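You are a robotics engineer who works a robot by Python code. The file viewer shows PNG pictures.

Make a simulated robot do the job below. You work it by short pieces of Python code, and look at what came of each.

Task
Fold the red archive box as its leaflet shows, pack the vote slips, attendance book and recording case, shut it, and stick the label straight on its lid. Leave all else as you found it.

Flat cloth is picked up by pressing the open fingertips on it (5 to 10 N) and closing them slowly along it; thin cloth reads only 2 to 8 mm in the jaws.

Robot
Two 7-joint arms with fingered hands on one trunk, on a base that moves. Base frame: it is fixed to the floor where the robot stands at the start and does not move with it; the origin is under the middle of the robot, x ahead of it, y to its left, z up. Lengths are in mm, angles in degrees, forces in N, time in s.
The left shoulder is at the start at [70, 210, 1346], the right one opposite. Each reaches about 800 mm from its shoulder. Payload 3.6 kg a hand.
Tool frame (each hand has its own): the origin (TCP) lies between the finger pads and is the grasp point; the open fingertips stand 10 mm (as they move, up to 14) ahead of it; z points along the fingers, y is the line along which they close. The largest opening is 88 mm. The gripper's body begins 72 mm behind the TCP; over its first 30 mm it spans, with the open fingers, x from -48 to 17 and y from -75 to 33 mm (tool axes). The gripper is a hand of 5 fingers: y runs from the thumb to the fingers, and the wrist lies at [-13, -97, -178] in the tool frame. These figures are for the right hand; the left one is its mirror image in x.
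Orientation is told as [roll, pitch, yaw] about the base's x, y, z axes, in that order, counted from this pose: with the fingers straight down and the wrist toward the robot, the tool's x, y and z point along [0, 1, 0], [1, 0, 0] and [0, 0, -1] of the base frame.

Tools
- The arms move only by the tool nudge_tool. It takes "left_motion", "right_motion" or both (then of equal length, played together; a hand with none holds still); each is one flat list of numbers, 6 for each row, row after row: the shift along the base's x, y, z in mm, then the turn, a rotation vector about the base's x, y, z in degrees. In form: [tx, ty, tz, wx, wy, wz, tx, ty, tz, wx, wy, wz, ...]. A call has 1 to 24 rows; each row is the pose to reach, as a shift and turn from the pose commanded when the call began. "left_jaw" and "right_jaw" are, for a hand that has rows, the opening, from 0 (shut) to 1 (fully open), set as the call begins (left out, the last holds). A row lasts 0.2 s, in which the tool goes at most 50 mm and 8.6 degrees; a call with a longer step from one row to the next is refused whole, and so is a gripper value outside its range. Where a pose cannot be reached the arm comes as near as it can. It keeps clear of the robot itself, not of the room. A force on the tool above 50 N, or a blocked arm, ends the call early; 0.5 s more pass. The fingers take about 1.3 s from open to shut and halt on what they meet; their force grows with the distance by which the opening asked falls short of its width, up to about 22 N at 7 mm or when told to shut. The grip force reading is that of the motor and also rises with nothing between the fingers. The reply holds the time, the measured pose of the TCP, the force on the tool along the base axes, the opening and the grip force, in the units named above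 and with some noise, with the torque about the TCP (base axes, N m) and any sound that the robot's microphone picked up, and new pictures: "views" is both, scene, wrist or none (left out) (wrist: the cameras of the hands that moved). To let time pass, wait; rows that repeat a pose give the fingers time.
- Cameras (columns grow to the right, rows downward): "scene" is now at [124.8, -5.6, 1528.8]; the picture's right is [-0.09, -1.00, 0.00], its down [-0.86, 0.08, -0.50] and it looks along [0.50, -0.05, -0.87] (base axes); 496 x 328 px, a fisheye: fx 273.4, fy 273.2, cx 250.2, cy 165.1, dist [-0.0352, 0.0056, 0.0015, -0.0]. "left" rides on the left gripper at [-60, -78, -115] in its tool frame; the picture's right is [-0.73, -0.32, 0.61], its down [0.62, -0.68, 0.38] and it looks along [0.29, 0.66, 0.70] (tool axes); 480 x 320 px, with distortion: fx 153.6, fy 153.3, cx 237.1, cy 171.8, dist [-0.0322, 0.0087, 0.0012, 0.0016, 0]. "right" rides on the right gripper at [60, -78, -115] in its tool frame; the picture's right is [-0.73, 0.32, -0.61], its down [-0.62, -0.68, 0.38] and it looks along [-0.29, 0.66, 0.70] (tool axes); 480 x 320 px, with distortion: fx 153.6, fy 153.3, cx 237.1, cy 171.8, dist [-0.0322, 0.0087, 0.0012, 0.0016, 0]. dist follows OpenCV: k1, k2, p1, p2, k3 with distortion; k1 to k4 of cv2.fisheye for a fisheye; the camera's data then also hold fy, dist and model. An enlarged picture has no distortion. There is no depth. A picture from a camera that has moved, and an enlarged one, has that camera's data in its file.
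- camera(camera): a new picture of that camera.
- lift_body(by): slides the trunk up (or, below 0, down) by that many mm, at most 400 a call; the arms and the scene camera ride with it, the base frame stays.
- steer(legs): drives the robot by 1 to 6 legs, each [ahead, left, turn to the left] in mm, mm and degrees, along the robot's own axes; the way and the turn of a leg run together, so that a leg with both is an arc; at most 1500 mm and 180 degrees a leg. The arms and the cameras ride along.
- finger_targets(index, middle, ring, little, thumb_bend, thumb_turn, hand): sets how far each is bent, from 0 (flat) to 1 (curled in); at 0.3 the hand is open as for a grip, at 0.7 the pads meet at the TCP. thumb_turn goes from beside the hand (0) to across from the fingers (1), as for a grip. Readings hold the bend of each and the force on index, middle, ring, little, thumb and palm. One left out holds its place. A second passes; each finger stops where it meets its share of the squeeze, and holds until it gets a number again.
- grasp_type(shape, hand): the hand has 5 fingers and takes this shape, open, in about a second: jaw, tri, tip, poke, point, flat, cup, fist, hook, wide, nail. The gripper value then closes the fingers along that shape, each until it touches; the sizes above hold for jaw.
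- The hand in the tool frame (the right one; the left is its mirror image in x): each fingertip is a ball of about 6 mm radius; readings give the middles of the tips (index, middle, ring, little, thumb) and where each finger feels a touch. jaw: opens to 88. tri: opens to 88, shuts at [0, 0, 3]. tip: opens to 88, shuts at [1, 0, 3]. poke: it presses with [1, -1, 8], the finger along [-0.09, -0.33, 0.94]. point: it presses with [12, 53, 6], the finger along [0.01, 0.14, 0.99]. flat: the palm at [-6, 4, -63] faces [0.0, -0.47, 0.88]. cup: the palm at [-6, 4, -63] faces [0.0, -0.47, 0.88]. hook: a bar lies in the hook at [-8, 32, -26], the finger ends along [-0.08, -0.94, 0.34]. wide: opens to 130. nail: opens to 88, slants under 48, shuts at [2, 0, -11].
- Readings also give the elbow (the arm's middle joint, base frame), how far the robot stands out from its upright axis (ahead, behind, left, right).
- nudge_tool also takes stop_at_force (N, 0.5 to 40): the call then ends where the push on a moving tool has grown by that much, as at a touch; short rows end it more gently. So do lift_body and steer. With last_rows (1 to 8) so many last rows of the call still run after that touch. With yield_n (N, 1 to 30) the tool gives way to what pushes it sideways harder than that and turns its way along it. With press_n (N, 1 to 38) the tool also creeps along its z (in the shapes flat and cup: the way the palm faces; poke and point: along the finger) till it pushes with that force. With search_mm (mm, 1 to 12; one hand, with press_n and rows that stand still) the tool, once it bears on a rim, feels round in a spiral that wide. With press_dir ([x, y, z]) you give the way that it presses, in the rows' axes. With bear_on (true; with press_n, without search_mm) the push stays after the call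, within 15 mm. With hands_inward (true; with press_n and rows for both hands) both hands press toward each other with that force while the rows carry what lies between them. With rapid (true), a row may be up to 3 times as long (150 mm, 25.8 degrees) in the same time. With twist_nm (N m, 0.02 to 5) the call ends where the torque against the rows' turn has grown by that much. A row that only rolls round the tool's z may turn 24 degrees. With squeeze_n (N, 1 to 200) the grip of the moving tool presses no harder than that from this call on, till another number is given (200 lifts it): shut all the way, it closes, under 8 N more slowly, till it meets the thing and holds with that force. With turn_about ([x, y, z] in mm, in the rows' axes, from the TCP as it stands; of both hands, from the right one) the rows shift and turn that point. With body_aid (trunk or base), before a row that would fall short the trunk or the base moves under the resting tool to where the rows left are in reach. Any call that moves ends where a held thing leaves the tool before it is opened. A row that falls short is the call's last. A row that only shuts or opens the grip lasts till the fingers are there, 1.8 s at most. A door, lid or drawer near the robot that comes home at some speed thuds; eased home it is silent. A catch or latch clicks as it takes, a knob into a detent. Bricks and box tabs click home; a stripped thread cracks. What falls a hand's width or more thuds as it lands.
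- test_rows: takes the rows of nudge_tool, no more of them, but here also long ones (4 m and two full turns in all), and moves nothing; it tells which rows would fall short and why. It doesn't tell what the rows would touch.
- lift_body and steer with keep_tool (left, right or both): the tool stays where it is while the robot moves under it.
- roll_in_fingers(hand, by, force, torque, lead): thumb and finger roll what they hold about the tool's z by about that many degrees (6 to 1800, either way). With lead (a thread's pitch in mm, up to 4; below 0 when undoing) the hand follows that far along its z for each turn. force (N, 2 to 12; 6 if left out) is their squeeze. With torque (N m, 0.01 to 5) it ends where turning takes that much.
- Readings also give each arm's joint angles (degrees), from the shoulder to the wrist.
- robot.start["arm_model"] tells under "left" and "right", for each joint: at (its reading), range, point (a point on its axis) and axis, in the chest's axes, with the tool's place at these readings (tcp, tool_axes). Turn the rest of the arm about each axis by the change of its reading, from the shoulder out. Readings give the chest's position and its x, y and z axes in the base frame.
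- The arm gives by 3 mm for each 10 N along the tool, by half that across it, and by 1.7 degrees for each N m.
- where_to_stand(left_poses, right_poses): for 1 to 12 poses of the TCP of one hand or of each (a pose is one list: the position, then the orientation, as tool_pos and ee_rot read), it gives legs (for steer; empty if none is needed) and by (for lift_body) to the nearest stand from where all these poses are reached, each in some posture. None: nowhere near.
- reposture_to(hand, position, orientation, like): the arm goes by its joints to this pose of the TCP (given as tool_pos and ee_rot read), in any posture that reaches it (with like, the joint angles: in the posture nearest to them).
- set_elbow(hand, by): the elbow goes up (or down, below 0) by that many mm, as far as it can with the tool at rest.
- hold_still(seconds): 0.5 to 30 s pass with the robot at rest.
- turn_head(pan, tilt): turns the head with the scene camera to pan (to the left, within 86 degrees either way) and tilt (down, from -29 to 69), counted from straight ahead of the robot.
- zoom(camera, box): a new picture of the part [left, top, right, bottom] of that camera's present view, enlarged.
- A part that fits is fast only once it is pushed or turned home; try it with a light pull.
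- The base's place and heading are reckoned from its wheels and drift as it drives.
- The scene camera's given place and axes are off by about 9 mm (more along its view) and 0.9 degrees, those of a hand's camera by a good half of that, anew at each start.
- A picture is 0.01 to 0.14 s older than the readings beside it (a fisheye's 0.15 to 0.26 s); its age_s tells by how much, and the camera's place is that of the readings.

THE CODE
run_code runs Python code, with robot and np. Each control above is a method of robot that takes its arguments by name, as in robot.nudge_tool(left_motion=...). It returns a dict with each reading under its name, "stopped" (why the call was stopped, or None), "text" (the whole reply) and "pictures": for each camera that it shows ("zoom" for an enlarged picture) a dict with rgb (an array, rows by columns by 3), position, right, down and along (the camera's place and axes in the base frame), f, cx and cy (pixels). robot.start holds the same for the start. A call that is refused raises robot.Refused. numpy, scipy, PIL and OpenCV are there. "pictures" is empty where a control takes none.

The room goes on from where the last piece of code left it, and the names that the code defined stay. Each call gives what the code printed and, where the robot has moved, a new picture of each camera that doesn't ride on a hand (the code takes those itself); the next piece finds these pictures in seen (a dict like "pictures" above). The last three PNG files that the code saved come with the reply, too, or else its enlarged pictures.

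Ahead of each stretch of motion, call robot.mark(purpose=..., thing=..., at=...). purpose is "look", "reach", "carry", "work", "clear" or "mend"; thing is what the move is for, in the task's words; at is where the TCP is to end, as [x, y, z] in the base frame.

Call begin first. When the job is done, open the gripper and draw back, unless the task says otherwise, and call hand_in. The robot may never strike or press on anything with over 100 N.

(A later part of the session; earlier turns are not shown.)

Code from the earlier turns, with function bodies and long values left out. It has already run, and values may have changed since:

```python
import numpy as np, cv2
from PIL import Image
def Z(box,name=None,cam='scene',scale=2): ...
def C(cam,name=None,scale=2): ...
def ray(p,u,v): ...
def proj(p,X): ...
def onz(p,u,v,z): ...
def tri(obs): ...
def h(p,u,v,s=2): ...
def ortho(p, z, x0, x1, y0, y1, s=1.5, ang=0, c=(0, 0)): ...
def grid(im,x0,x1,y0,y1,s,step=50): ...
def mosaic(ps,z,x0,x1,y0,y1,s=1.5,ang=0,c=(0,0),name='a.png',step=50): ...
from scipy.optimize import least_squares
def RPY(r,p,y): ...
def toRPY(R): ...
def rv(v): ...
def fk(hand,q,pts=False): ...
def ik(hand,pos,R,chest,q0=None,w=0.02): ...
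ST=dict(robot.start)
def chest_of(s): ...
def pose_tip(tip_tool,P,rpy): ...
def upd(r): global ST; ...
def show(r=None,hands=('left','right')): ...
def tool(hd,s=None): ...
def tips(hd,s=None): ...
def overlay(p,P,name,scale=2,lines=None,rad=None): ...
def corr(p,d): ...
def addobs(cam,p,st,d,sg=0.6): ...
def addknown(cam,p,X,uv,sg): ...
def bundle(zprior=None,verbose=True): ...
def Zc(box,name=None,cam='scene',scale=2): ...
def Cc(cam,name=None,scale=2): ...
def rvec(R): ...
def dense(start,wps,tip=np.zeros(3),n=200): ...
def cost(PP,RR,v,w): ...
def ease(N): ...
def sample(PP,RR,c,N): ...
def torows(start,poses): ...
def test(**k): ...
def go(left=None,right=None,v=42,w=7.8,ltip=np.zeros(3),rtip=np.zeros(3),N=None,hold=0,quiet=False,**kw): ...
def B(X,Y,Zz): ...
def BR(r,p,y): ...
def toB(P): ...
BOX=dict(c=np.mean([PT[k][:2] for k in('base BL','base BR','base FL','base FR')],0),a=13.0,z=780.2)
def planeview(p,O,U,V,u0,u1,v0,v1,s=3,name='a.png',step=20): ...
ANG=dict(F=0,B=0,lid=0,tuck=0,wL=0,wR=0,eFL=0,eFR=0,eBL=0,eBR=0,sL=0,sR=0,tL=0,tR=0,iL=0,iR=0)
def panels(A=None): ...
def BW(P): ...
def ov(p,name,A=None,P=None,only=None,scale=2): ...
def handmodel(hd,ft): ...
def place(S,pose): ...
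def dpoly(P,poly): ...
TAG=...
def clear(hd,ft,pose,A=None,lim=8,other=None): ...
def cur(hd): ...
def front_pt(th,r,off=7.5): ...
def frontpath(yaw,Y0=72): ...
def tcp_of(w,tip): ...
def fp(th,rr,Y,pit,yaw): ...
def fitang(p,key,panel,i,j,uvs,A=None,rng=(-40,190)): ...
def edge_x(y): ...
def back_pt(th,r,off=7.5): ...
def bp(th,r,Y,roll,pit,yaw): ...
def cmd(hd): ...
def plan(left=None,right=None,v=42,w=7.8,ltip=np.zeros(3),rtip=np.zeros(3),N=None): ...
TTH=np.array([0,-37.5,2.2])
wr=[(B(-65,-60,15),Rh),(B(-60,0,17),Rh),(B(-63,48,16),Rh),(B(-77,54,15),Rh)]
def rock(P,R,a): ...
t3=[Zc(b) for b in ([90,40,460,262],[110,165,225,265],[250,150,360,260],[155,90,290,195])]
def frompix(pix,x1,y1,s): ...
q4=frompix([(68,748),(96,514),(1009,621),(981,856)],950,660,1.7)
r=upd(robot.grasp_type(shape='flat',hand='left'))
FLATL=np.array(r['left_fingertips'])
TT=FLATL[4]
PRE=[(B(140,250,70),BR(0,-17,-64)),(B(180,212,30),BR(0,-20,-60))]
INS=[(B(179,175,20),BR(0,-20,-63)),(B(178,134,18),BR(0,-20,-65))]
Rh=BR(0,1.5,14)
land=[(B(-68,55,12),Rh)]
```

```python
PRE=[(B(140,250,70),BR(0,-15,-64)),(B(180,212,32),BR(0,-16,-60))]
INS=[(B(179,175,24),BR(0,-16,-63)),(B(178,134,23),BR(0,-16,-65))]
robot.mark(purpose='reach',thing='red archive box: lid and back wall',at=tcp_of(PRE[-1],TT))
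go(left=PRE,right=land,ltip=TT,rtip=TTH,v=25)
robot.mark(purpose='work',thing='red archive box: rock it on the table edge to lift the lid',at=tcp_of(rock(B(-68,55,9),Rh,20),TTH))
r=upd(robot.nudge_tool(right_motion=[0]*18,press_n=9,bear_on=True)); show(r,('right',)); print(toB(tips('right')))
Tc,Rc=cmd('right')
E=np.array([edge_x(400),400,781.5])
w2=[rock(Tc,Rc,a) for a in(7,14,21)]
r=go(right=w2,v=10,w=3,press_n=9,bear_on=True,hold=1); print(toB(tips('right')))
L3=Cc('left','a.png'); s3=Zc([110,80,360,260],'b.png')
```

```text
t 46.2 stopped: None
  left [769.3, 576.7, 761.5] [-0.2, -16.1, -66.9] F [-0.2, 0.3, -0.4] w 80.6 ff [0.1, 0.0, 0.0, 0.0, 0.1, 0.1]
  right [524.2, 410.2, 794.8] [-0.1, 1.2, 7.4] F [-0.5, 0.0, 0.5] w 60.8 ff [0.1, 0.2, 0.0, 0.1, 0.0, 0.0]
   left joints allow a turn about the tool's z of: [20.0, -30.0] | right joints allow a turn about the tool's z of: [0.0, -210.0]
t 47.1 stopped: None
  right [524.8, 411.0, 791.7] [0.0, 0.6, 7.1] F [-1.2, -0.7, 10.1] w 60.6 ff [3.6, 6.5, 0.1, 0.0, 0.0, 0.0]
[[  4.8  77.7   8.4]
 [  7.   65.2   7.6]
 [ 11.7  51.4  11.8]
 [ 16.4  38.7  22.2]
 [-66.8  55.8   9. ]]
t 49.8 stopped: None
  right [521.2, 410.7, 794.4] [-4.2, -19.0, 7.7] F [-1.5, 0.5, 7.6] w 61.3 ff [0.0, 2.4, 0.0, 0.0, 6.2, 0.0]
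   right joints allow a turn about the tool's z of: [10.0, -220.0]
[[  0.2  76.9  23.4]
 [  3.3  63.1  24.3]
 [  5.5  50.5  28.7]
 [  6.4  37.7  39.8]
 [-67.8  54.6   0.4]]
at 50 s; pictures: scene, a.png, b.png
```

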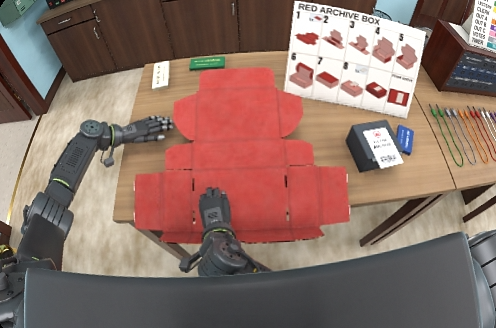

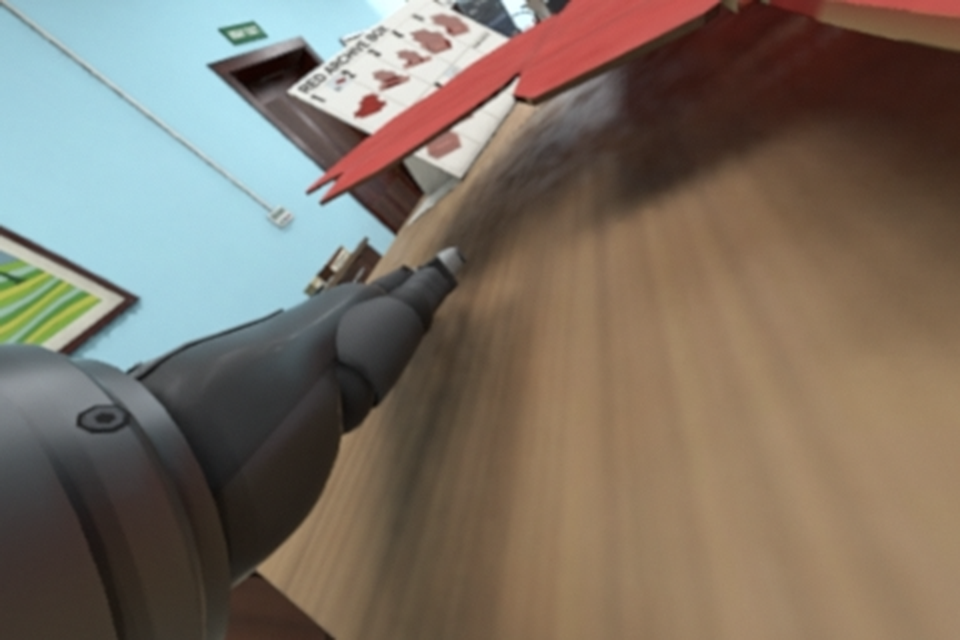

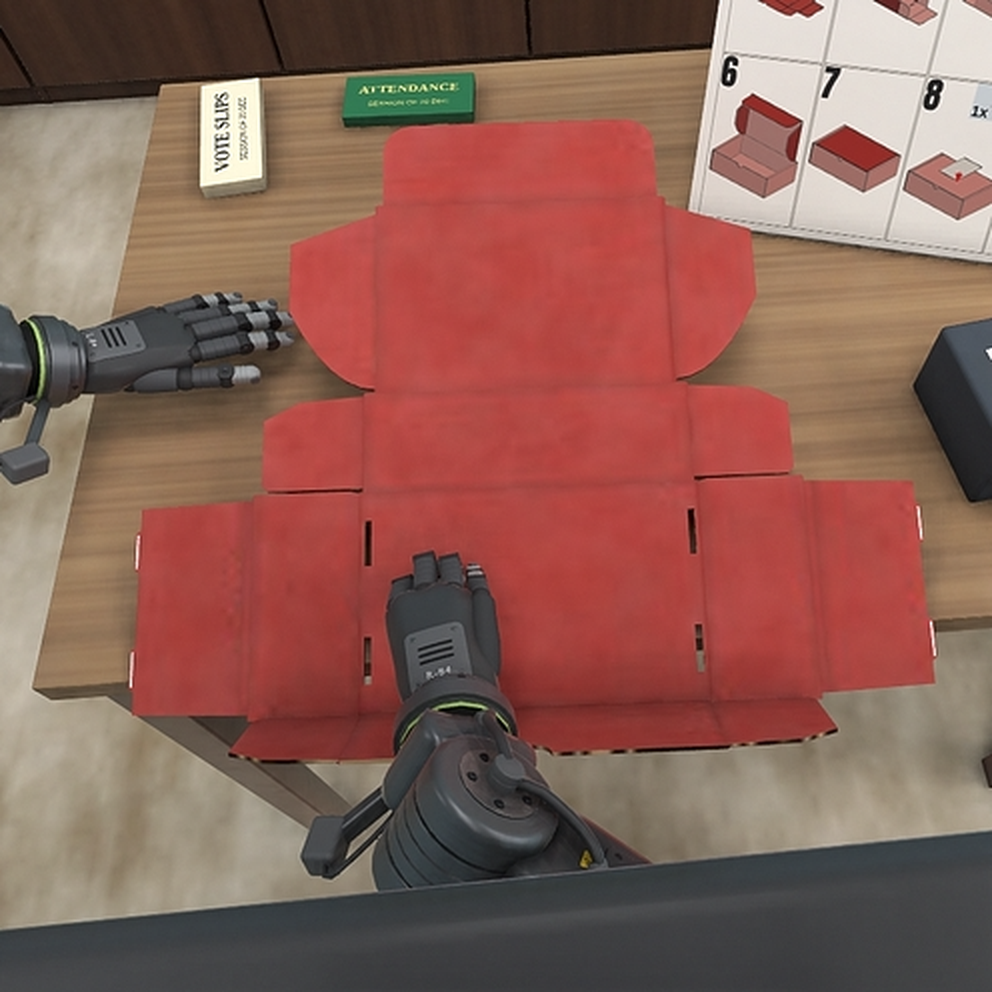

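```python
robot.mark(purpose='reach',thing='red archive box: under the lid',at=tcp_of(INS[-1],TT))
go(left=INS,ltip=TT,v=22)
robot.mark(purpose='work',thing='red archive box: lay the base down and hold it',at=[524.8,411,791.7])
Tc,Rc=cmd('right')
w2=[rock(Tc,Rc,-a) for a in(7,14,20)]
r=go(right=w2,v=10,w=4,press_n=16,bear_on=True,hold=1); print(toB(tips('right')))
show(); print(ST.get('left_touch'))
L3=Cc('left'); s3=Zc([110,80,360,260]); ov(s3,'b.png',{'B':15}); ov(L3,'a.png',{'B':15})
```

```text
t 51.4 stopped: None
  left [764.0, 497.3, 754.1] [0.0, -15.7, -71.4] F [-0.2, 0.2, 1.4] w 80.6 ff [0.0, 0.0, 0.0, 0.1, 0.0, 0.1]
   left joints allow a turn about the tool's z of: [30.0, -30.0]
t 53.5 stopped: None
  right [526.7, 411.5, 792.4] [-0.2, -0.6, 7.2] F [-1.9, 0.1, 15.3] w 60.8 ff [0.0, 13.3, 0.0, 0.1, 2.0, 0.1]
   right joints allow a turn about the tool's z of: [0.0, -210.0]
[[  6.7  78.5   9.9]
 [  8.8  65.2   9.9]
 [ 13.5  52.2  13.4]
 [ 18.   39.5  23.8]
 [-65.2  56.4  10.1]]
t 53.5 stopped: None
  left [763.3, 497.6, 752.2] [0.1, -15.7, -71.4] F [0.0, -0.1, -1.6] w 0.0 ff [2.2, 0.0, 0.1, 0.0, 0.0, 0.0]
  right [526.7, 411.5, 792.4] [-0.2, -0.6, 7.2] F [-1.9, 0.1, 15.3] w 60.8 ff [0.0, 13.3, 0.0, 0.1, 2.0, 0.1]
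[[-11.4, 32.7, -68.2], None, None, None, None]
at 53 s; pictures: scene, b.png, a.png
```

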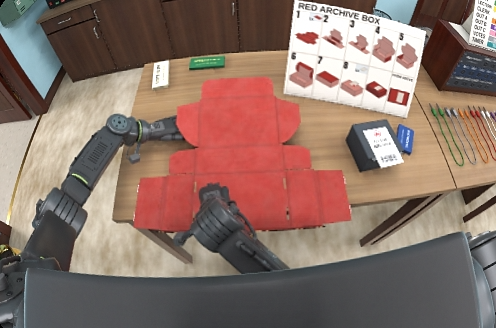

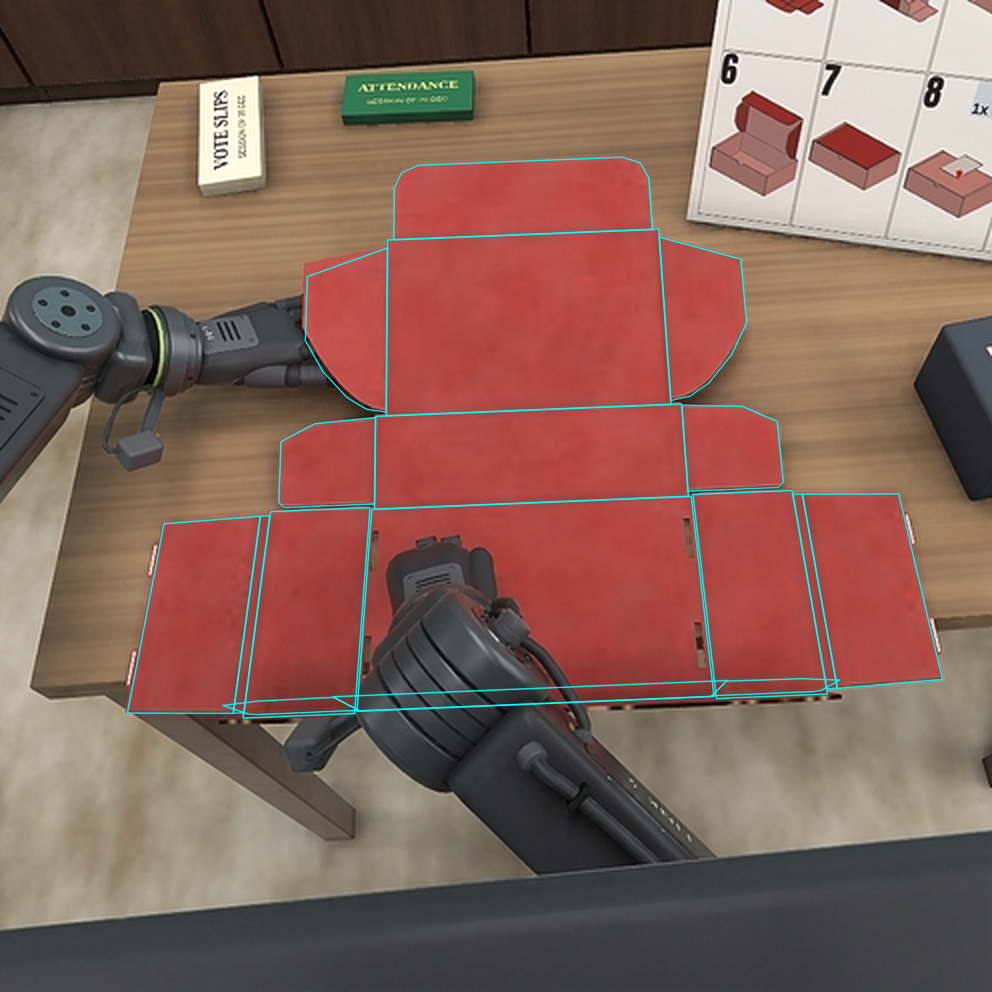

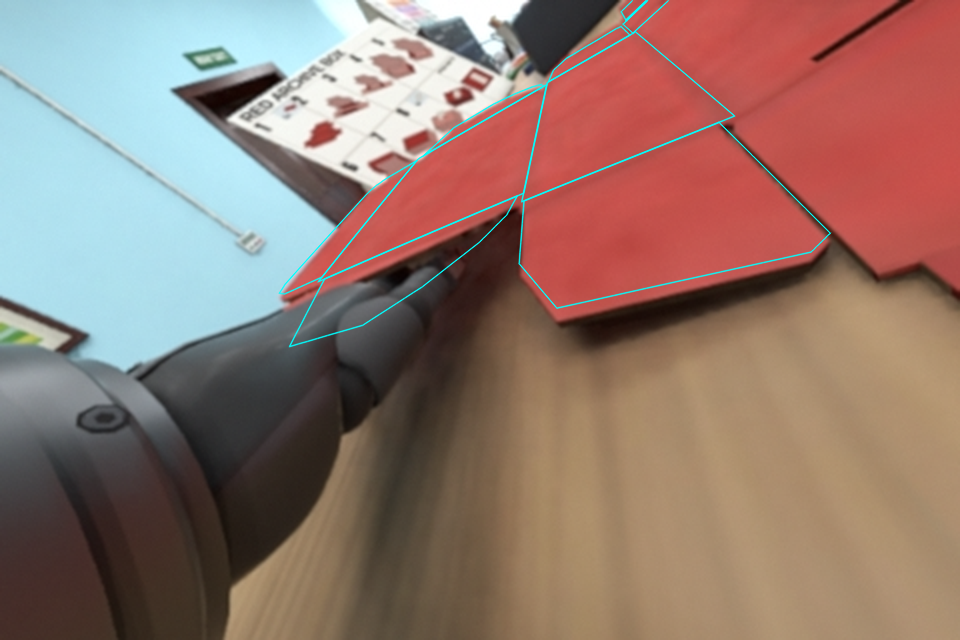

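```python
def bt(th,r,Y,pit,yaw,off=0):
    x,z=back_pt(th,r,off); return (B(x,Y,z),BR(0,pit,yaw))
ARC=[bt(th,r_,Y,pit,yw) for th,r_,Y,pit,yw in((28,104,132,-16,-66),(48,102,128,-15,-69),(70,100,124,-14,-73),(92,98,121,-13,-77),(108,97,120,-12,-79),(122,97,120,-12,-80))]
for (P,R),th in zip(ARC,(28,48,70,92,108,122)):
    A={'B':th,'lid':8,'wL':12}
    print(th,clear('left',FLATL,(P-R@TT,R),A,other=cur('right'),lim=6),'||',clear('right',ST['right_fingertips'],tool('right'),A,lim=6))
test(left=ARC,ltip=TT)
robot.mark(purpose='work',thing='red archive box: fold the back wall and lid up',at=tcp_of(ARC[-1],TT))
r=upd(robot.nudge_tool(right_motion=[0]*6,press_n=21,bear_on=True))
r=go(left=ARC,ltip=TT,v=15,w=3,hold=1); show(); print(ST.get('left_touch'),toB(tips('left')))
L3=Cc('left'); s3=Zc([110,80,360,260]); A={'B':122,'lid':8,'wL':12}; ov(s3,'b.png',A); ov(L3,'a.png',A)
```

```text
28 wL:thb=1 wL:idxS=3 wL:palm=1 other:thb-midS=144 || base:idx=1 base:mid=1 base:ring=4 base:thb=0 F:thb=-1 F:thbS=-1 table:idx=3.9
48 wL:thb=0 wL:thbS=5 other:thb-midS=125 || base:idx=1 base:mid=1 base:ring=4 base:thb=0 F:thb=-1 F:thbS=-1 table:idx=3.9
70 wL:thb=-1 wL:thbS=3 other:thb-midS=100 || base:idx=1 base:mid=1 base:ring=4 base:thb=0 F:thb=-1 F:thbS=-1 table:idx=3.9
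92 lid:thb=5 wL:thb=-2 wL:thbS=2 other:thb-midS=75 || base:idx=1 base:mid=1 base:ring=4 base:thb=0 F:thb=-1 F:thbS=-1 table:idx=3.9
108 lid:thb=4 wL:thb=-3 wL:thbS=0 other:thb-idxS=54 || base:idx=1 base:mid=1 base:ring=4 base:thb=0 F:thb=-1 F:thbS=-1 table:idx=3.9
122 lid:thb=4 wL:thb=-3 wL:thbS=-1 other:idx-midS=33 || base:idx=1 base:mid=1 base:ring=4 base:thb=0 F:thb=-1 F:thbS=-1 lid:palm=5 tuck:wrist=-7 table:idx=3.9
6 rows: every row is in reach
left fingertips at the last pose, as now bent (base frame): [[612.0, 425.0, 853.0], [632.0, 418.0, 850.0], [649.0, 425.0, 853.0], [667.0, 448.0, 858.0], [586.0, 460.0, 865.0]]
t 58.0 stopped: None
  left [616.7, 501.2, 818.2] [-0.1, -12.3, -86.3] F [3.6, -0.9, 0.8] w 0.0 ff [0.0, 0.0, 0.0, 0.0, 2.2, 0.0]
   left joints allow a turn about the tool's z of: [150.0, -100.0]
t 58.0 stopped: None
  left [616.7, 501.2, 818.2] [-0.1, -12.3, -86.3] F [3.6, -0.9, 0.8] w 0.0 ff [0.0, 0.0, 0.0, 0.0, 2.2, 0.0]
  right [525.2, 411.9, 793.1] [-0.1, -0.8, 6.9] F [-2.1, -2.8, 20.1] w 59.9 ff [0.0, 16.8, 0.0, 0.0, 3.5, 0.1]
[None, None, None, None, [-43.1, 47.4, -32.9]] [[ 54.3  90.4  75.3]
 [ 74.8  85.   72. ]
 [ 91.1  94.5  75.9]
 [105.8 118.5  80.6]
 [ 20.6 121.9  86.2]]
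at 58 s; pictures: scene, b.png, a.png
```

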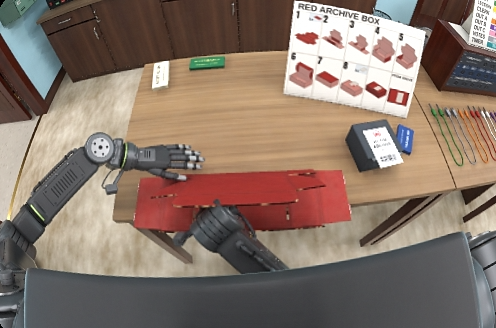

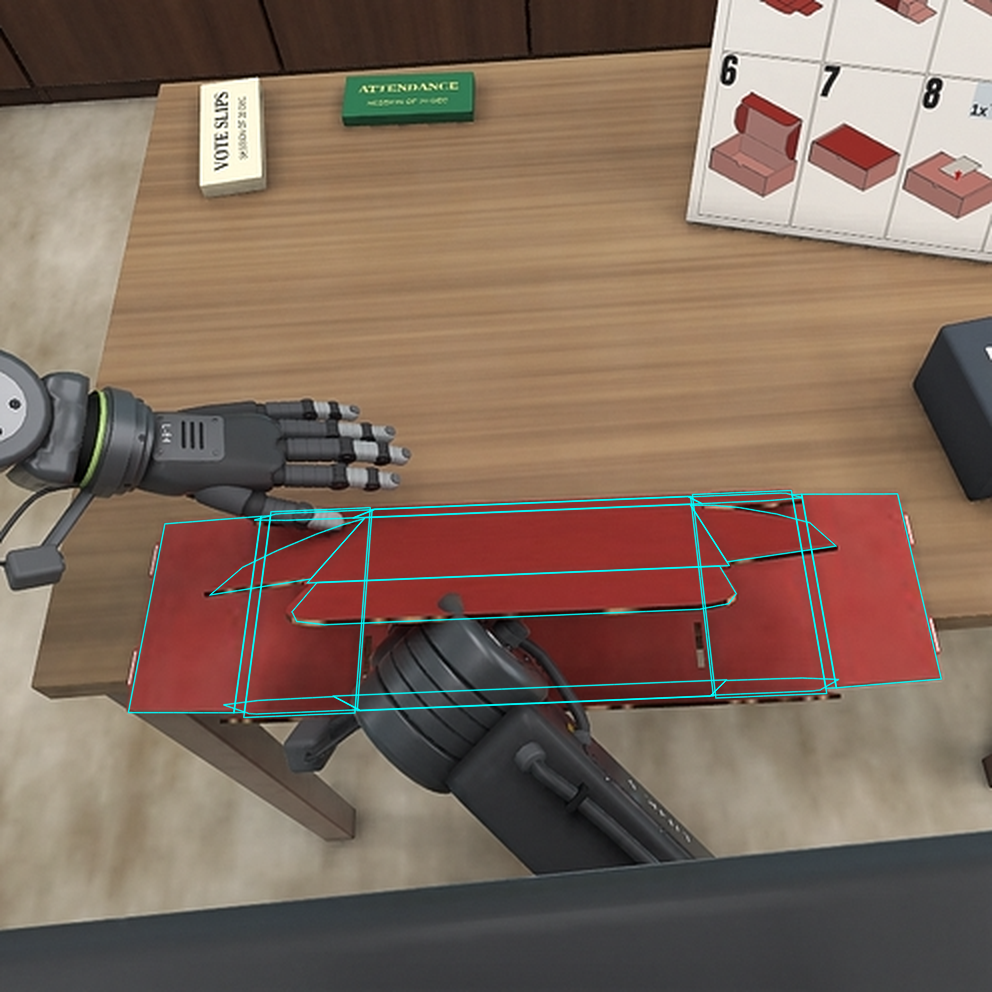

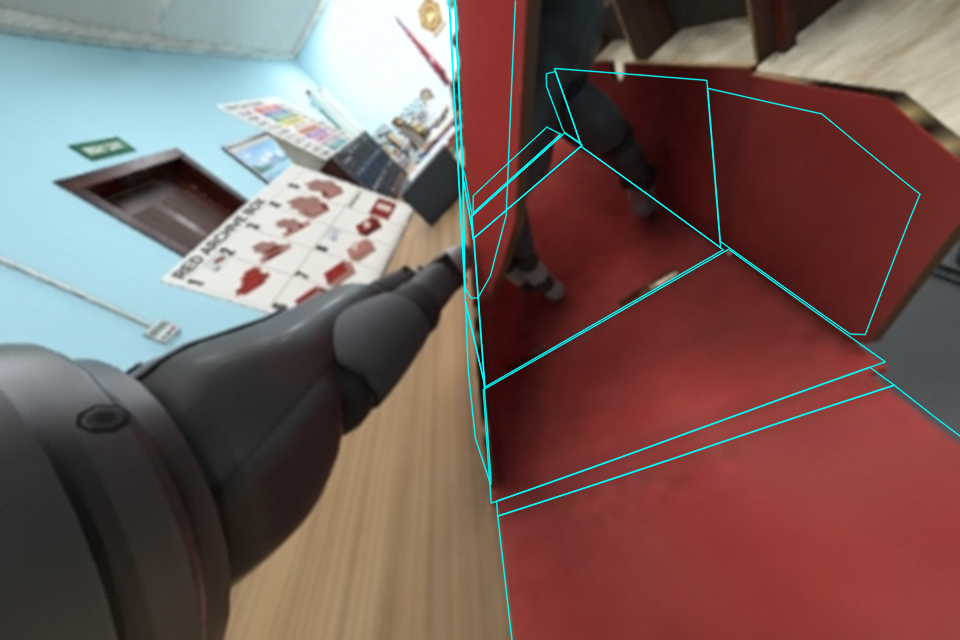

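```python
w=[bt(131,96,120,-12,-80)]
robot.mark(purpose='work',thing='red archive box: overbend the back wall',at=tcp_of(w[-1],TT))
r=go(left=w,ltip=TT,v=6,w=3,hold=5); show(); print(ST.get('left_touch'),toB(tips('left'))[4])
s3=Zc([150,130,340,250]); A={'B':131,'lid':0,'wL':12}; ov(s3,'a.png',A)
w=[bt(112,97,124,-12,-80),bt(90,100,135,-12,-79),bt(70,106,170,-12,-77),(B(110,235,95),BR(0,-11,-72))]
robot.mark(purpose='clear',thing='red archive box: back wall',at=tcp_of(w[-1],TT))
r=go(left=w,ltip=TT,v=18,w=3); show()
L3=Cc('left'); s4=Zc([130,80,360,260]); A={'B':85,'F':70}; ov(s4,'b.png',A); ov(L3,'c.png',A)
```

```text
t 60.4 stopped: None
  left [607.1, 499.9, 809.7] [-0.6, -12.3, -86.5] F [3.5, 0.4, 5.4] w 0.0 ff [0.1, 0.1, 0.0, 0.0, 6.0, 0.0]
   left joints allow a turn about the tool's z of: [150.0, -100.0]
t 60.4 stopped: None
  left [607.1, 499.9, 809.7] [-0.6, -12.3, -86.5] F [3.5, 0.4, 5.4] w 0.0 ff [0.1, 0.1, 0.0, 0.0, 6.0, 0.0]
  right [524.8, 411.7, 792.9] [-0.2, -0.7, 6.7] F [-3.4, -2.4, 21.1] w 62.6 ff [0.0, 15.9, 0.0, 0.1, 6.1, 1.8]
[None, None, None, None, [-37.0, 49.7, -33.1]] [ 18.6 119.2  78.1]
t 64.4 stopped: None
  left [712.5, 609.3, 828.3] [0.2, -11.1, -79.1] F [-0.5, 0.2, -0.9] w 0.0 ff [0.0, 0.0, 0.0, 0.1, 0.0, 0.0]
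   left joints allow a turn about the tool's z of: [30.0, -40.0]
t 64.4 stopped: None
  left [712.5, 609.3, 828.3] [0.2, -11.1, -79.1] F [-0.5, 0.2, -0.9] w 0.0 ff [0.0, 0.0, 0.0, 0.1, 0.0, 0.0]
  right [523.4, 411.5, 792.3] [-0.3, -0.7, 6.9] F [-2.8, -2.5, 21.1] w 60.5 ff [0.1, 12.8, 0.0, 0.0, 8.0, 0.0]
at 64 s; pictures: scene, a.png, b.png, c.png
```

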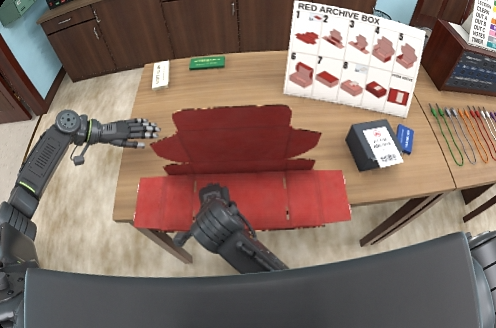

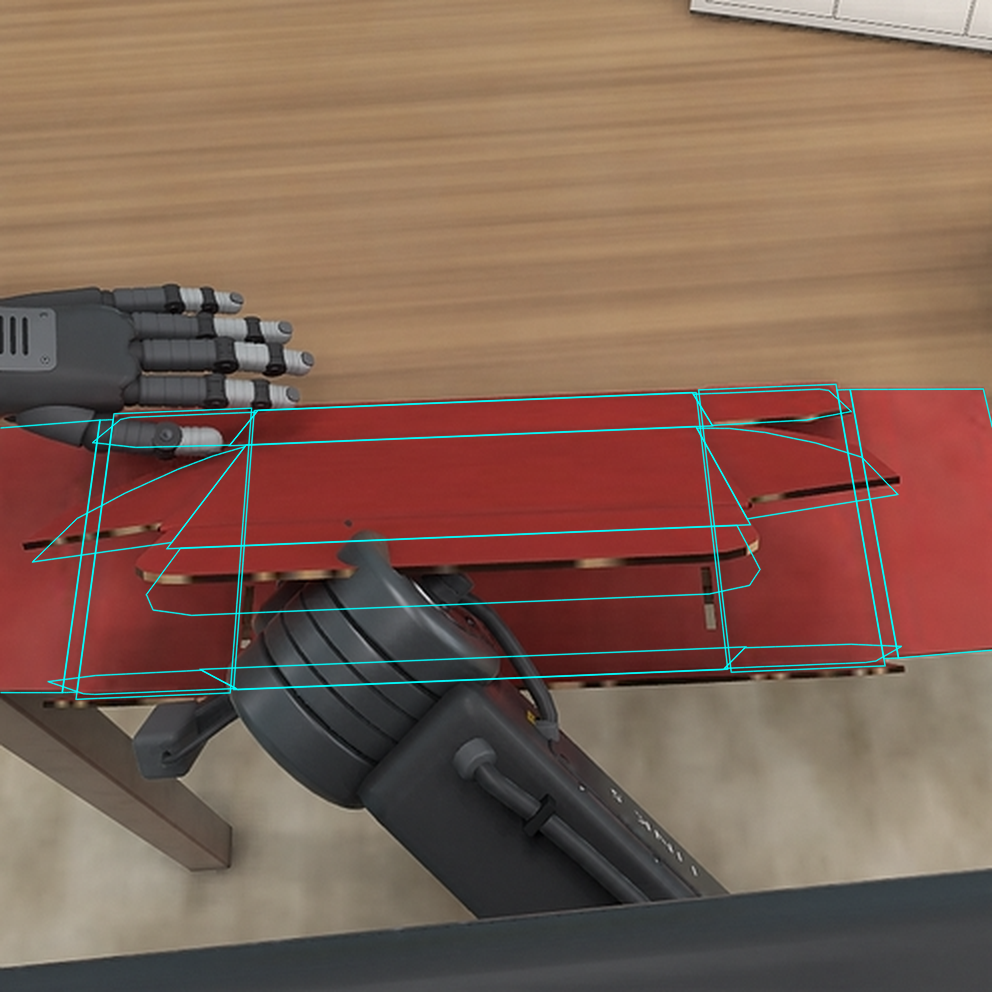

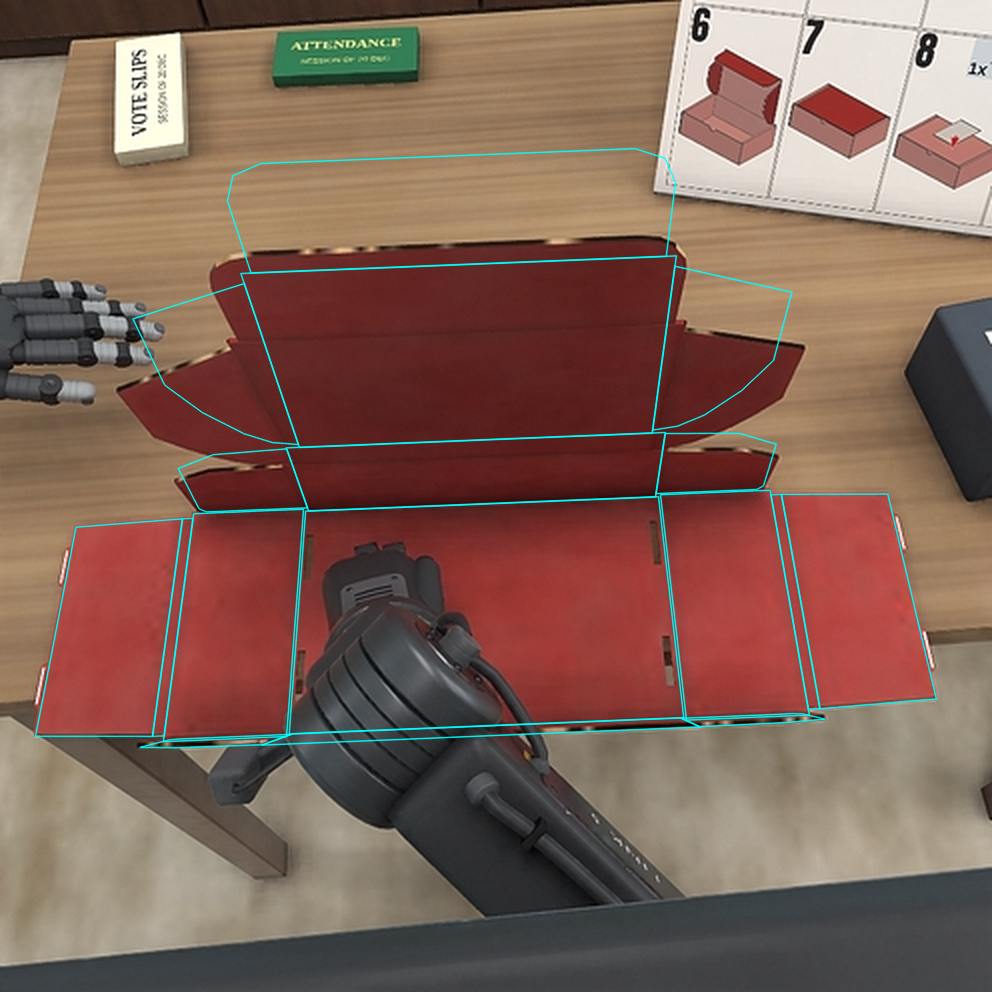

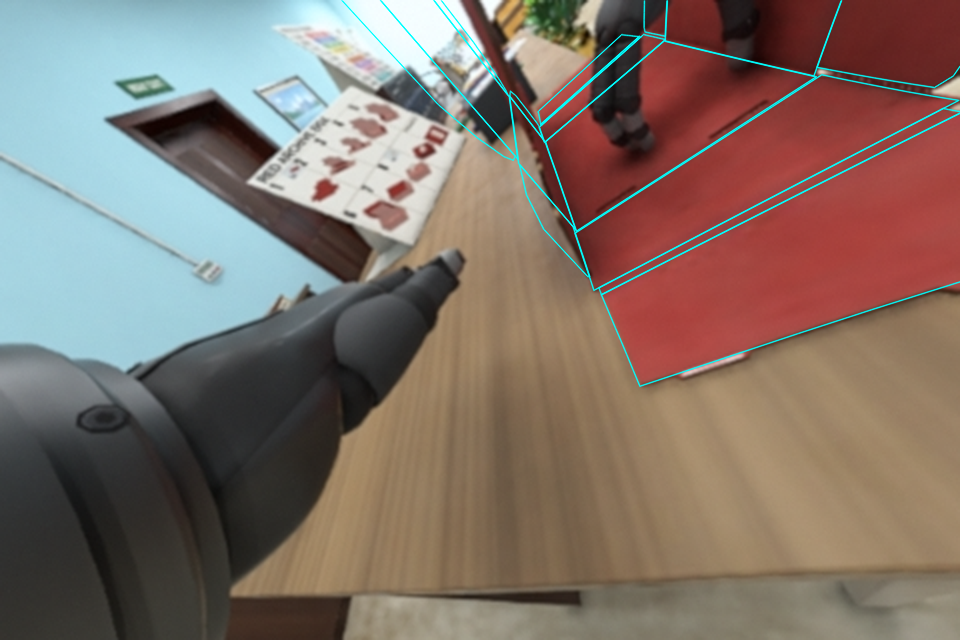

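```python
def fitpts(obs,keys,A=None,pose=False,reg=0.01):
    """obs: (pic,(u,v),panel,i[,j]) corner or point on edge"""
    A={**ANG,**(A or {})}; B0=dict(BOX)
    def res(x):
        a={**A,**dict(zip(keys,x))}
        if pose: BOX.update(c=B0['c']+x[len(keys):len(keys)+2],a=B0['a']+x[-1])
        Pn=panels(a); out=[]
        for o in obs:
            p,uv,pn=o[:3]; t=np.array(h(p,*uv)[1:])
            X=BW(Pn[pn][o[3]]); sc=np.linalg.norm(X-p['position'])/p['f']
            if len(o)==4: out+=list((proj(p,X)[0]-t)*sc)
            else:
                e=proj(p,BW(np.linspace(Pn[pn][o[3]],Pn[pn][o[4]],25))); k=min(np.argmin(np.linalg.norm(e-t,axis=1)),23); d=e[k+1]-e[k]; d/=np.linalg.norm(d)
                out.append((d[0]*(t-e[k])[1]-d[1]*(t-e[k])[0])*sc)
        return np.r_[out,reg*(x-x0)]
    x0=np.r_[[A[k] for k in keys],[0,0,0] if pose else []].astype(float)
    s=least_squares(res,x0,diff_step=None,x_scale=1); res(s.x)
    out={k:round(float(v),1) for k,v in zip(keys,s.x)}
    print(out,'res',s.fun[:-len(x0)].round(1),BOX if pose else ''); return out
o4=[(s4,(400,247),'tuck',3,4),(s4,(600,239),'tuck',3,4),(s4,(228,342),'lid',2),(s4,(685,323),'lid',1),(s4,(119,390),'wL',5),(s4,(804,346),'wR',5),(s4,(175,481),'eBL',3),(s4,(779,455),'eBR',3),(s4,(144,745),'eFL',3),(s4,(824,717),'eFR',3)]
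fitpts(o4,['B','lid','wL','wR','F','tuck'],{'B':95,'F':70})
r=upd(robot.hold_still(seconds=5))
s5=Zc([130,80,360,260]); Image.fromarray(cv2.resize(((s4['rgb'].astype(int)+s5['rgb'])//2).astype(np.uint8),None,fx=2,fy=2,interpolation=cv2.INTER_CUBIC)).save('a.png')
```

```text
{'B': 94.4, 'lid': 2.4, 'wL': 7.2, 'wR': -1.1, 'F': 71.0, 'tuck': -3.2} res [ 0.  -0.   2.1 -0.   0.2  0.3  1.3 -0.  -0.7  0.1  0.6 -0.3 -0.6  0.7 -2.6  0.   0.  -0.1]
at 69 s; pictures: scene, a.png
```

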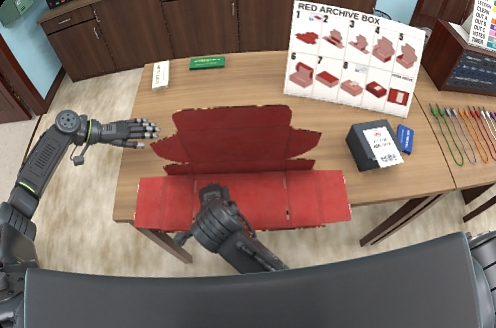

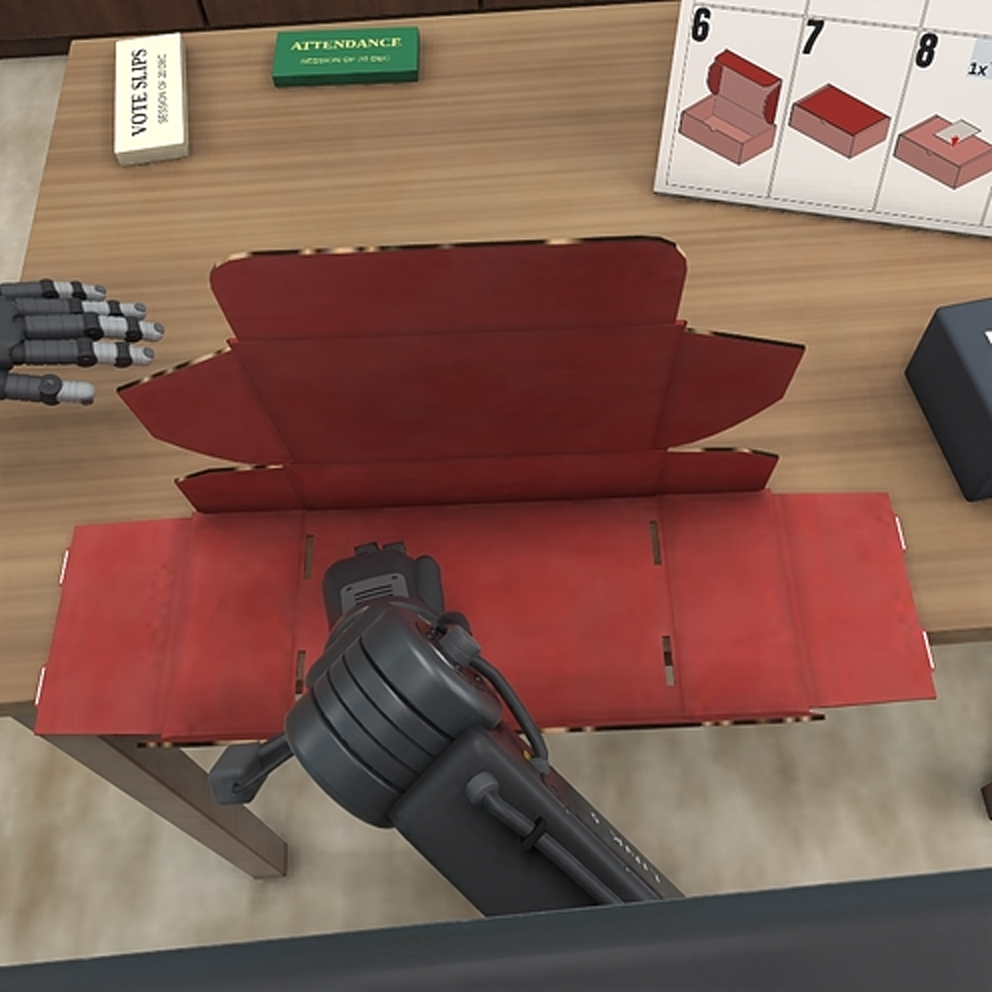

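```python
ANG.update(F=71,B=94.4,lid=2.4,wL=7,tuck=-3)
def mind(hd,ft,pose,A,names):
    W=place(handmodel(hd,ft),pose); Pb=toB(W[:,:3]); Pn=panels(A)
    d=np.min([dpoly(Pb,Pn[k])-W[:,3]-1.5 for k in names],0); return d.min(),TAG[int(W[d.argmin(),4])]
def touch(hd,ft,tip,Pb,R,dirn,A,names,back=45,gap=0):
    """slide tip point from Pb-back*dirn along dirn (box frame) till first touch; returns (world point,R),tag"""
    dirn=np.array(dirn,float); dirn/=np.linalg.norm(dirn)
    for s in np.arange(-back,40,0.5):
        P=B(*(np.array(Pb,float)+s*dirn)); d,t=mind(hd,ft,(P-R@tip,R),A,names)
        if d<=gap: return (P,R),t,s
    return None,None,None
def ear_pt(key,ang,rad,hh,A=None):
    Pn=panels({**(A or {}),key:ang})[key]; o=Pn[0]; u=Pn[1]-o; u/=np.linalg.norm(u); v=Pn[5]-o; v/=np.linalg.norm(v)
    P2=panels({**(A or {}),key:ang+1})[key][1]-Pn[1]; return o+u*rad+v*(hh-4),P2/np.linalg.norm(P2)
TM=FLATL[1]; TI=FLATL[0]
J45=np.array([[4.5,25,3.5],[-9,26,3.5],[-23,26,0],[-36,27,-10],[0,-26,3]])
hold=(B(28,-8,12),BR(0,1,6))
print(clear('right',J45,hold,{'F':133},lim=8))
HW=place(handmodel('right',J45),hold)
EBL=[]
for ang,rad,yaw in((0,54,-82),(25,54,-80),(50,54,-75),(75,55,-68),(100,62,-60),(125,66,-52)):
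    p,n=ear_pt('eBL',ang,rad,36); A={'eBL':ang}
    w,t,s=touch('left',FLATL,TI,p,BR(0,-8,yaw),n,A,['eBL']); EBL.append(w)
    print(ang,t,s,toB(w[0]),clear('left',FLATL,(w[0]-w[1]@TI,w[1]),A,other=HW,lim=8))
print(toB(tips('left')))
```

```text
base:idx=-1 base:mid=-1 base:ring=3 base:thb=-1 F:thbS=4 B:idx=6 B:mid=-1 B:ring=-3 B:lit=-3 B:idxS=-1 B:midS=-8 B:ringS=-8 B:litS=-9 B:palm=5 lid:idxS=6 lid:midS=1 lid:ringS=1 lid:litS=5 lid:palm=3 table:mid=2.0
0 idxS -8.0 [ 80.2 170.1  38. ] eBL:idx=0 eBL:idxS=0 other:mid-idxS=154
25 idx -7.5 [ 56.2 168.2  36.2] eBL:idx=0 eBL:idxS=3 other:mid-idxS=150
50 idx -7.5 [ 35.8 156.5  34.6] eBL:idx=0 eBL:idxS=5 other:mid-idxS=139
75 idx -7.5 [ 21.1 137.5  33.5] eBL:idx=0 eBL:mid=4 eBL:idxS=7 other:mid-idxS=124
100 mid -9.0 [  9.7 114.1  32.6] eBL:idx=1 eBL:mid=0 eBL:midS=7 other:thb-cam=101
125 mid -15.0 [ 9.6 90.4 32.6] eBL:idx=7 eBL:mid=0 eBL:ring=7 eBL:midS=8 other:thb-cam=82
[[146.8 208.6  83.2]
 [167.8 205.9  79.8]
 [182.7 217.3  83.9]
 [194.3 242.9  89.1]
 [112.6 235.1  96.1]]
at 69 s; pictures: none, as the robot has not moved
```

```python
hw=[(B(-26,58,19),BR(0,1,12)),(B(5,20,22),BR(0,1,6)),(B(24,-8,16),BR(0,1,3))]
R0e=EBL[0][1]
lw=[(B(108,215,50),BR(0,-9,-80)),(B(93,176,39),R0e)]
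pl,N=plan(left=lw,ltip=TI)
for P,R in pl['left'][1]: print(clear('left',FLATL,(P,R),lim=8))
test(left=lw+EBL,ltip=TI); test(right=hw)
robot.mark(purpose='reach',thing='red archive box: left back ear',at=tcp_of(lw[-1],TI))
go(left=lw,right=hw,ltip=TI,v=18,right_jaw=0.3)
r=upd(robot.nudge_tool(right_motion=[0]*18,press_n=18,bear_on=True)); show(r,('right',)); print(toB(tips('right')),r.get('right_touch'))
s5=Zc([130,80,360,260]); ov(s5,'a.png')
```

```text
9 rows: every row is in reach
left fingertips at the last pose, as now bent (base frame): [[567.0, 431.0, 813.0], [587.0, 434.0, 809.0], [599.0, 449.0, 814.0], [605.0, 477.0, 820.0], [528.0, 449.0, 828.0]]
4 rows: right hand would fall short: row 2 (row 2: the arm would meet the robot's body; short by 29.0 mm and 4.0 degrees; another posture of the arm reaches the last pose; with body_aid the robot looks for a place from which the rows are in reach)
right fingertips at the last pose, as now bent (base frame): [[607.0, 335.0, 793.0], [607.0, 321.0, 793.0], [606.0, 307.0, 796.0], [606.0, 294.0, 807.0], [533.0, 335.0, 794.0]]
t 71.0 stopped: None
  left [696.4, 619.0, 812.6] [-0.1, -10.1, -82.0] F [0.4, 0.3, 0.4] w 0.0 ff [0.0, 0.0, 0.0, 0.0, 0.1, 0.1]
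  right [529.5, 399.8, 798.4] [-0.2, 1.5, 4.9] F [0.3, 0.2, 0.0] w 25.1 ff [0.0, 0.0, 0.0, 0.1, 0.1, 0.1]
   right hand out of reach, approached as far as the arm can: row 2 (row 2: the arm would meet the robot's body; short by 5.0 mm and 1.0 degrees) | left joints allow a turn about the tool's z of: [30.0, -40.0] | right joints allow a turn about the tool's z of: [0.0, -220.0]
t 72.3 stopped: None
  right [531.2, 400.0, 792.6] [0.1, 0.7, 4.8] F [-0.4, -2.5, 24.5] w 26.9 ff [15.0, 2.4, 0.0, 0.0, 6.7, 0.1]
[[ -5.5  62.1   9.7]
 [ -2.8  49.8   8.9]
 [  0.8  35.9  12. ]
 [  6.   23.1  22.2]
 [-42.9  50.3  10.7]] [[7.3, 17.9, 9.5], [-6.8, 15.4, 9.4], None, None, [2.6, -24.2, 9.9]]
at 72 s; pictures: scene, a.png
```

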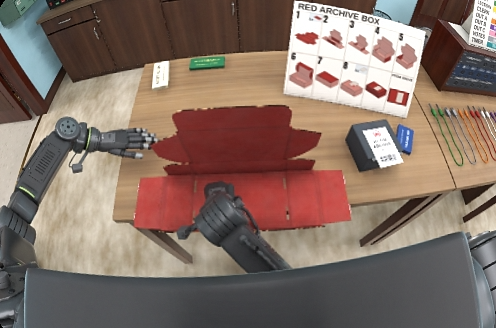

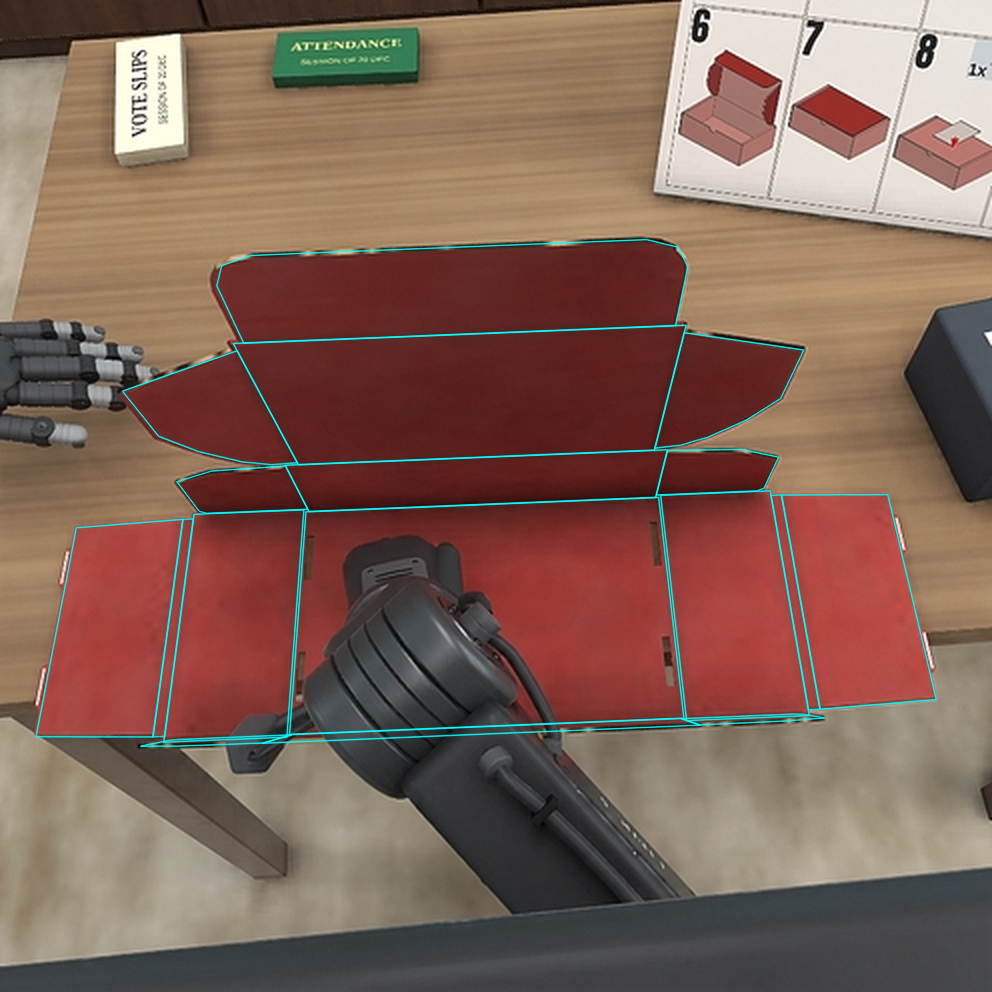

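```python
_go=go
def go(left=None,right=None,force=False,**k):
    pk={a:k[a] for a in('v','w','ltip','rtip','N') if a in k}
    pl,N=plan(left,right,**pk)
    idx=range(N) if N<=24 else np.linspace(0,N-1,24).round().astype(int)
    t=robot.test_rows(**{hd+'_motion':torows(st,[ps[i] for i in idx]) for hd,(st,ps) in pl.items()})['text']
    if 'every row is in reach' not in t and not force: raise RuntimeError('NOT MOVED: '+t)
    r=_go(left=left,right=right,**k)
    if 'out of reach' in r['text']: raise RuntimeError('fell short')
    return r
print(ST['right_joint angles'],ST['right_elbow'],ST['chest position'],ST['left_joint angles'])
for dz in(0,40,80):
    ch=chest_of(ST); ch=(ch[0]+[0,0,dz],ch[1]); q=np.array(ST['right_joint angles']); print('dz',dz)
    for P,R in hw:
        q,e,a,PP=ik('right',P,R,ch,q); print('  ',q,round(e,1),round(a,1),PP[3])
    q=np.array(ST['left_joint angles'])
    for P,R in lw+EBL[:1]:
        q,e,a,PP=ik('left',P-R@TI,R,ch,q); print('  L',q,round(e,1),round(a,1),PP[3])
```

```text
[-8.6, -7.2, -45.3, 111.7, -30.4, -79.0, 30.8] [214.5, 199.7, 896.2] [180.5, 357.9, 1197.7] [35.7, 53.0, -46.6, 72.2, 111.2, -65.8, -84.5]
dz 0
   [-10.5 -10.  -44.3 112.3 -32.2 -79.   27.3] 0.0 0.0 [206.9 218.  900.5]
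   [-10.1 -11.  -36.8 113.9 -31.6 -79.   25.3] 0.0 0.0 [211.5 220.3 900.7]
   [ -8.6  -9.1 -32.6 113.9 -29.  -78.6  25.7] 0.0 0.0 [219.5 208.  897.3]
  L [ 35.9  51.8 -47.8  69.8 110.6 -68.7 -89.2] 0.0 0.0 [ 412.2  781.5 1042.2]
  L [ 34.1  51.3 -49.8  76.9 107.3 -64.6 -84.6] 0.0 0.0 [ 407.9  779.7 1035.6]
  L [ 31.7  52.9 -49.1  80.9 106.7 -62.8 -83. ] 0.0 0.0 [ 398.   786.  1035.7]
dz 40
   [ -8.4  -5.8 -45.8 106.1 -30.2 -74.   34.3] 0.0 0.0 [214.9 195.7 935.1]
   [ -7.4  -5.  -39.7 107.8 -28.7 -75.   34.1] 0.0 0.0 [221.8 188.7 933.6]
   [ -6.2  -2.8 -36.1 107.7 -26.2 -74.4  34.7] 0.0 0.0 [228.6 175.4 931.7]
  L [ 35.   47.3 -48.3  61.7 110.2 -68.  -95.3] 0.0 0.0 [ 418.5  763.9 1065.5]
  L [ 32.9  47.  -50.4  69.2 107.1 -63.6 -90.6] 0.0 0.0 [ 412.   762.9 1058.7]
  L [ 30.3  48.6 -49.7  73.5 106.5 -61.9 -88.9] 0.0 0.0 [ 401.5  769.9 1058.1]
dz 80
   [ -7.5  -4.  -46.2  99.  -30.1 -67.8  39.2] 0.0 0.0 [218.9 186.3 973.4]
   [ -6.3  -2.5 -40.9 100.8 -28.2 -69.   39.7] 0.0 0.0 [226.4 175.7 971.8]
   [ -5.1  -0.3 -37.7 100.5 -25.9 -68.3  40.4] 0.0 0.0 [233.  162.4 970.5]
  L [  35.1   41.6  -48.7   51.   110.1  -68.2 -102.7] 0.0 0.0 [ 428.7  740.2 1089.8]
  L [ 32.4  41.8 -50.7  59.5 107.3 -63.4 -97.7] 0.0 0.0 [ 418.8  741.1 1082.2]
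  L [ 29.8  43.6 -50.1  64.2 106.7 -61.5 -95.8] 0.0 0.0 [ 407.4  749.3 1081. ]
at 72 s; pictures: none, as the robot has not moved
```

```python
robot.mark(purpose='mend',thing='red archive box: make room for the holding arm',at=B(24,-8,12).tolist())
r=upd(robot.lift_body(by=80,keep_tool='both')); show(r); print(r['chest position'],r['right_joint angles'])
hw=[(B(-19,50,18),BR(0,1,11)),(B(5,20,21),BR(0,1,6)),(B(24,-8,16),BR(0,1,3))]
robot.mark(purpose='reach',thing='red archive box: left back ear',at=tcp_of(lw[-1],TI))
go(left=lw,right=hw,ltip=TI,v=18,right_jaw=0.3)
r=upd(robot.nudge_tool(right_motion=[0]*18,press_n=17,bear_on=True)); show(r,('right',)); print(toB(tips('right')),r.get('right_touch'))
s5=Zc([130,80,360,260]); ov(s5,'a.png')
```

```text
t 74.3 stopped: None
  left [695.0, 619.6, 811.4] [0.0, -10.1, -82.0] F [0.0, 0.0, 0.5] w 0.0 ff [0.0, 0.1, 0.0, 0.1, 0.0, 0.0]
  right [530.8, 399.1, 792.6] [0.4, 0.5, 4.7] F [-3.2, -1.8, 22.8] w 26.2 ff [17.3, 4.3, 0.0, 0.0, 0.0, 0.1]
[179.3, 358.2, 1277.2] [-9.1, -4.9, -43.9, 98.3, -31.2, -64.9, 38.1]
t 76.2 stopped: None
  left [668.9, 584.3, 790.7] [-0.3, -8.1, -88.6] F [0.0, -0.4, 0.5] w 0.0 ff [0.0, 0.0, 0.1, 0.0, 0.0, 0.1]
  right [567.4, 333.9, 795.9] [-0.2, 1.3, -3.8] F [-1.0, -0.2, 0.4] w 27.4 ff [0.0, 0.3, 0.0, 0.1, 0.1, 0.0]
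   left joints allow a turn about the tool's z of: [40.0, -40.0] | right joints allow a turn about the tool's z of: [20.0, -240.0]
t 77.5 stopped: None
  right [570.7, 332.4, 792.5] [0.2, 0.4, -3.9] F [0.1, -2.5, 22.0] w 27.4 ff [14.0, 2.3, 0.0, 0.0, 5.4, 0.0]
[[ 42.   -1.7   9.2]
 [ 42.8 -16.1   9.3]
 [ 44.9 -29.9  12. ]
 [ 48.  -43.4  22.1]
 [  3.2  -9.5  10.8]] [[8.1, 17.4, 9.0], [-7.4, 16.3, 9.0], None, None, [2.4, -23.9, 10.0]]
at 77 s; pictures: scene, a.png
```

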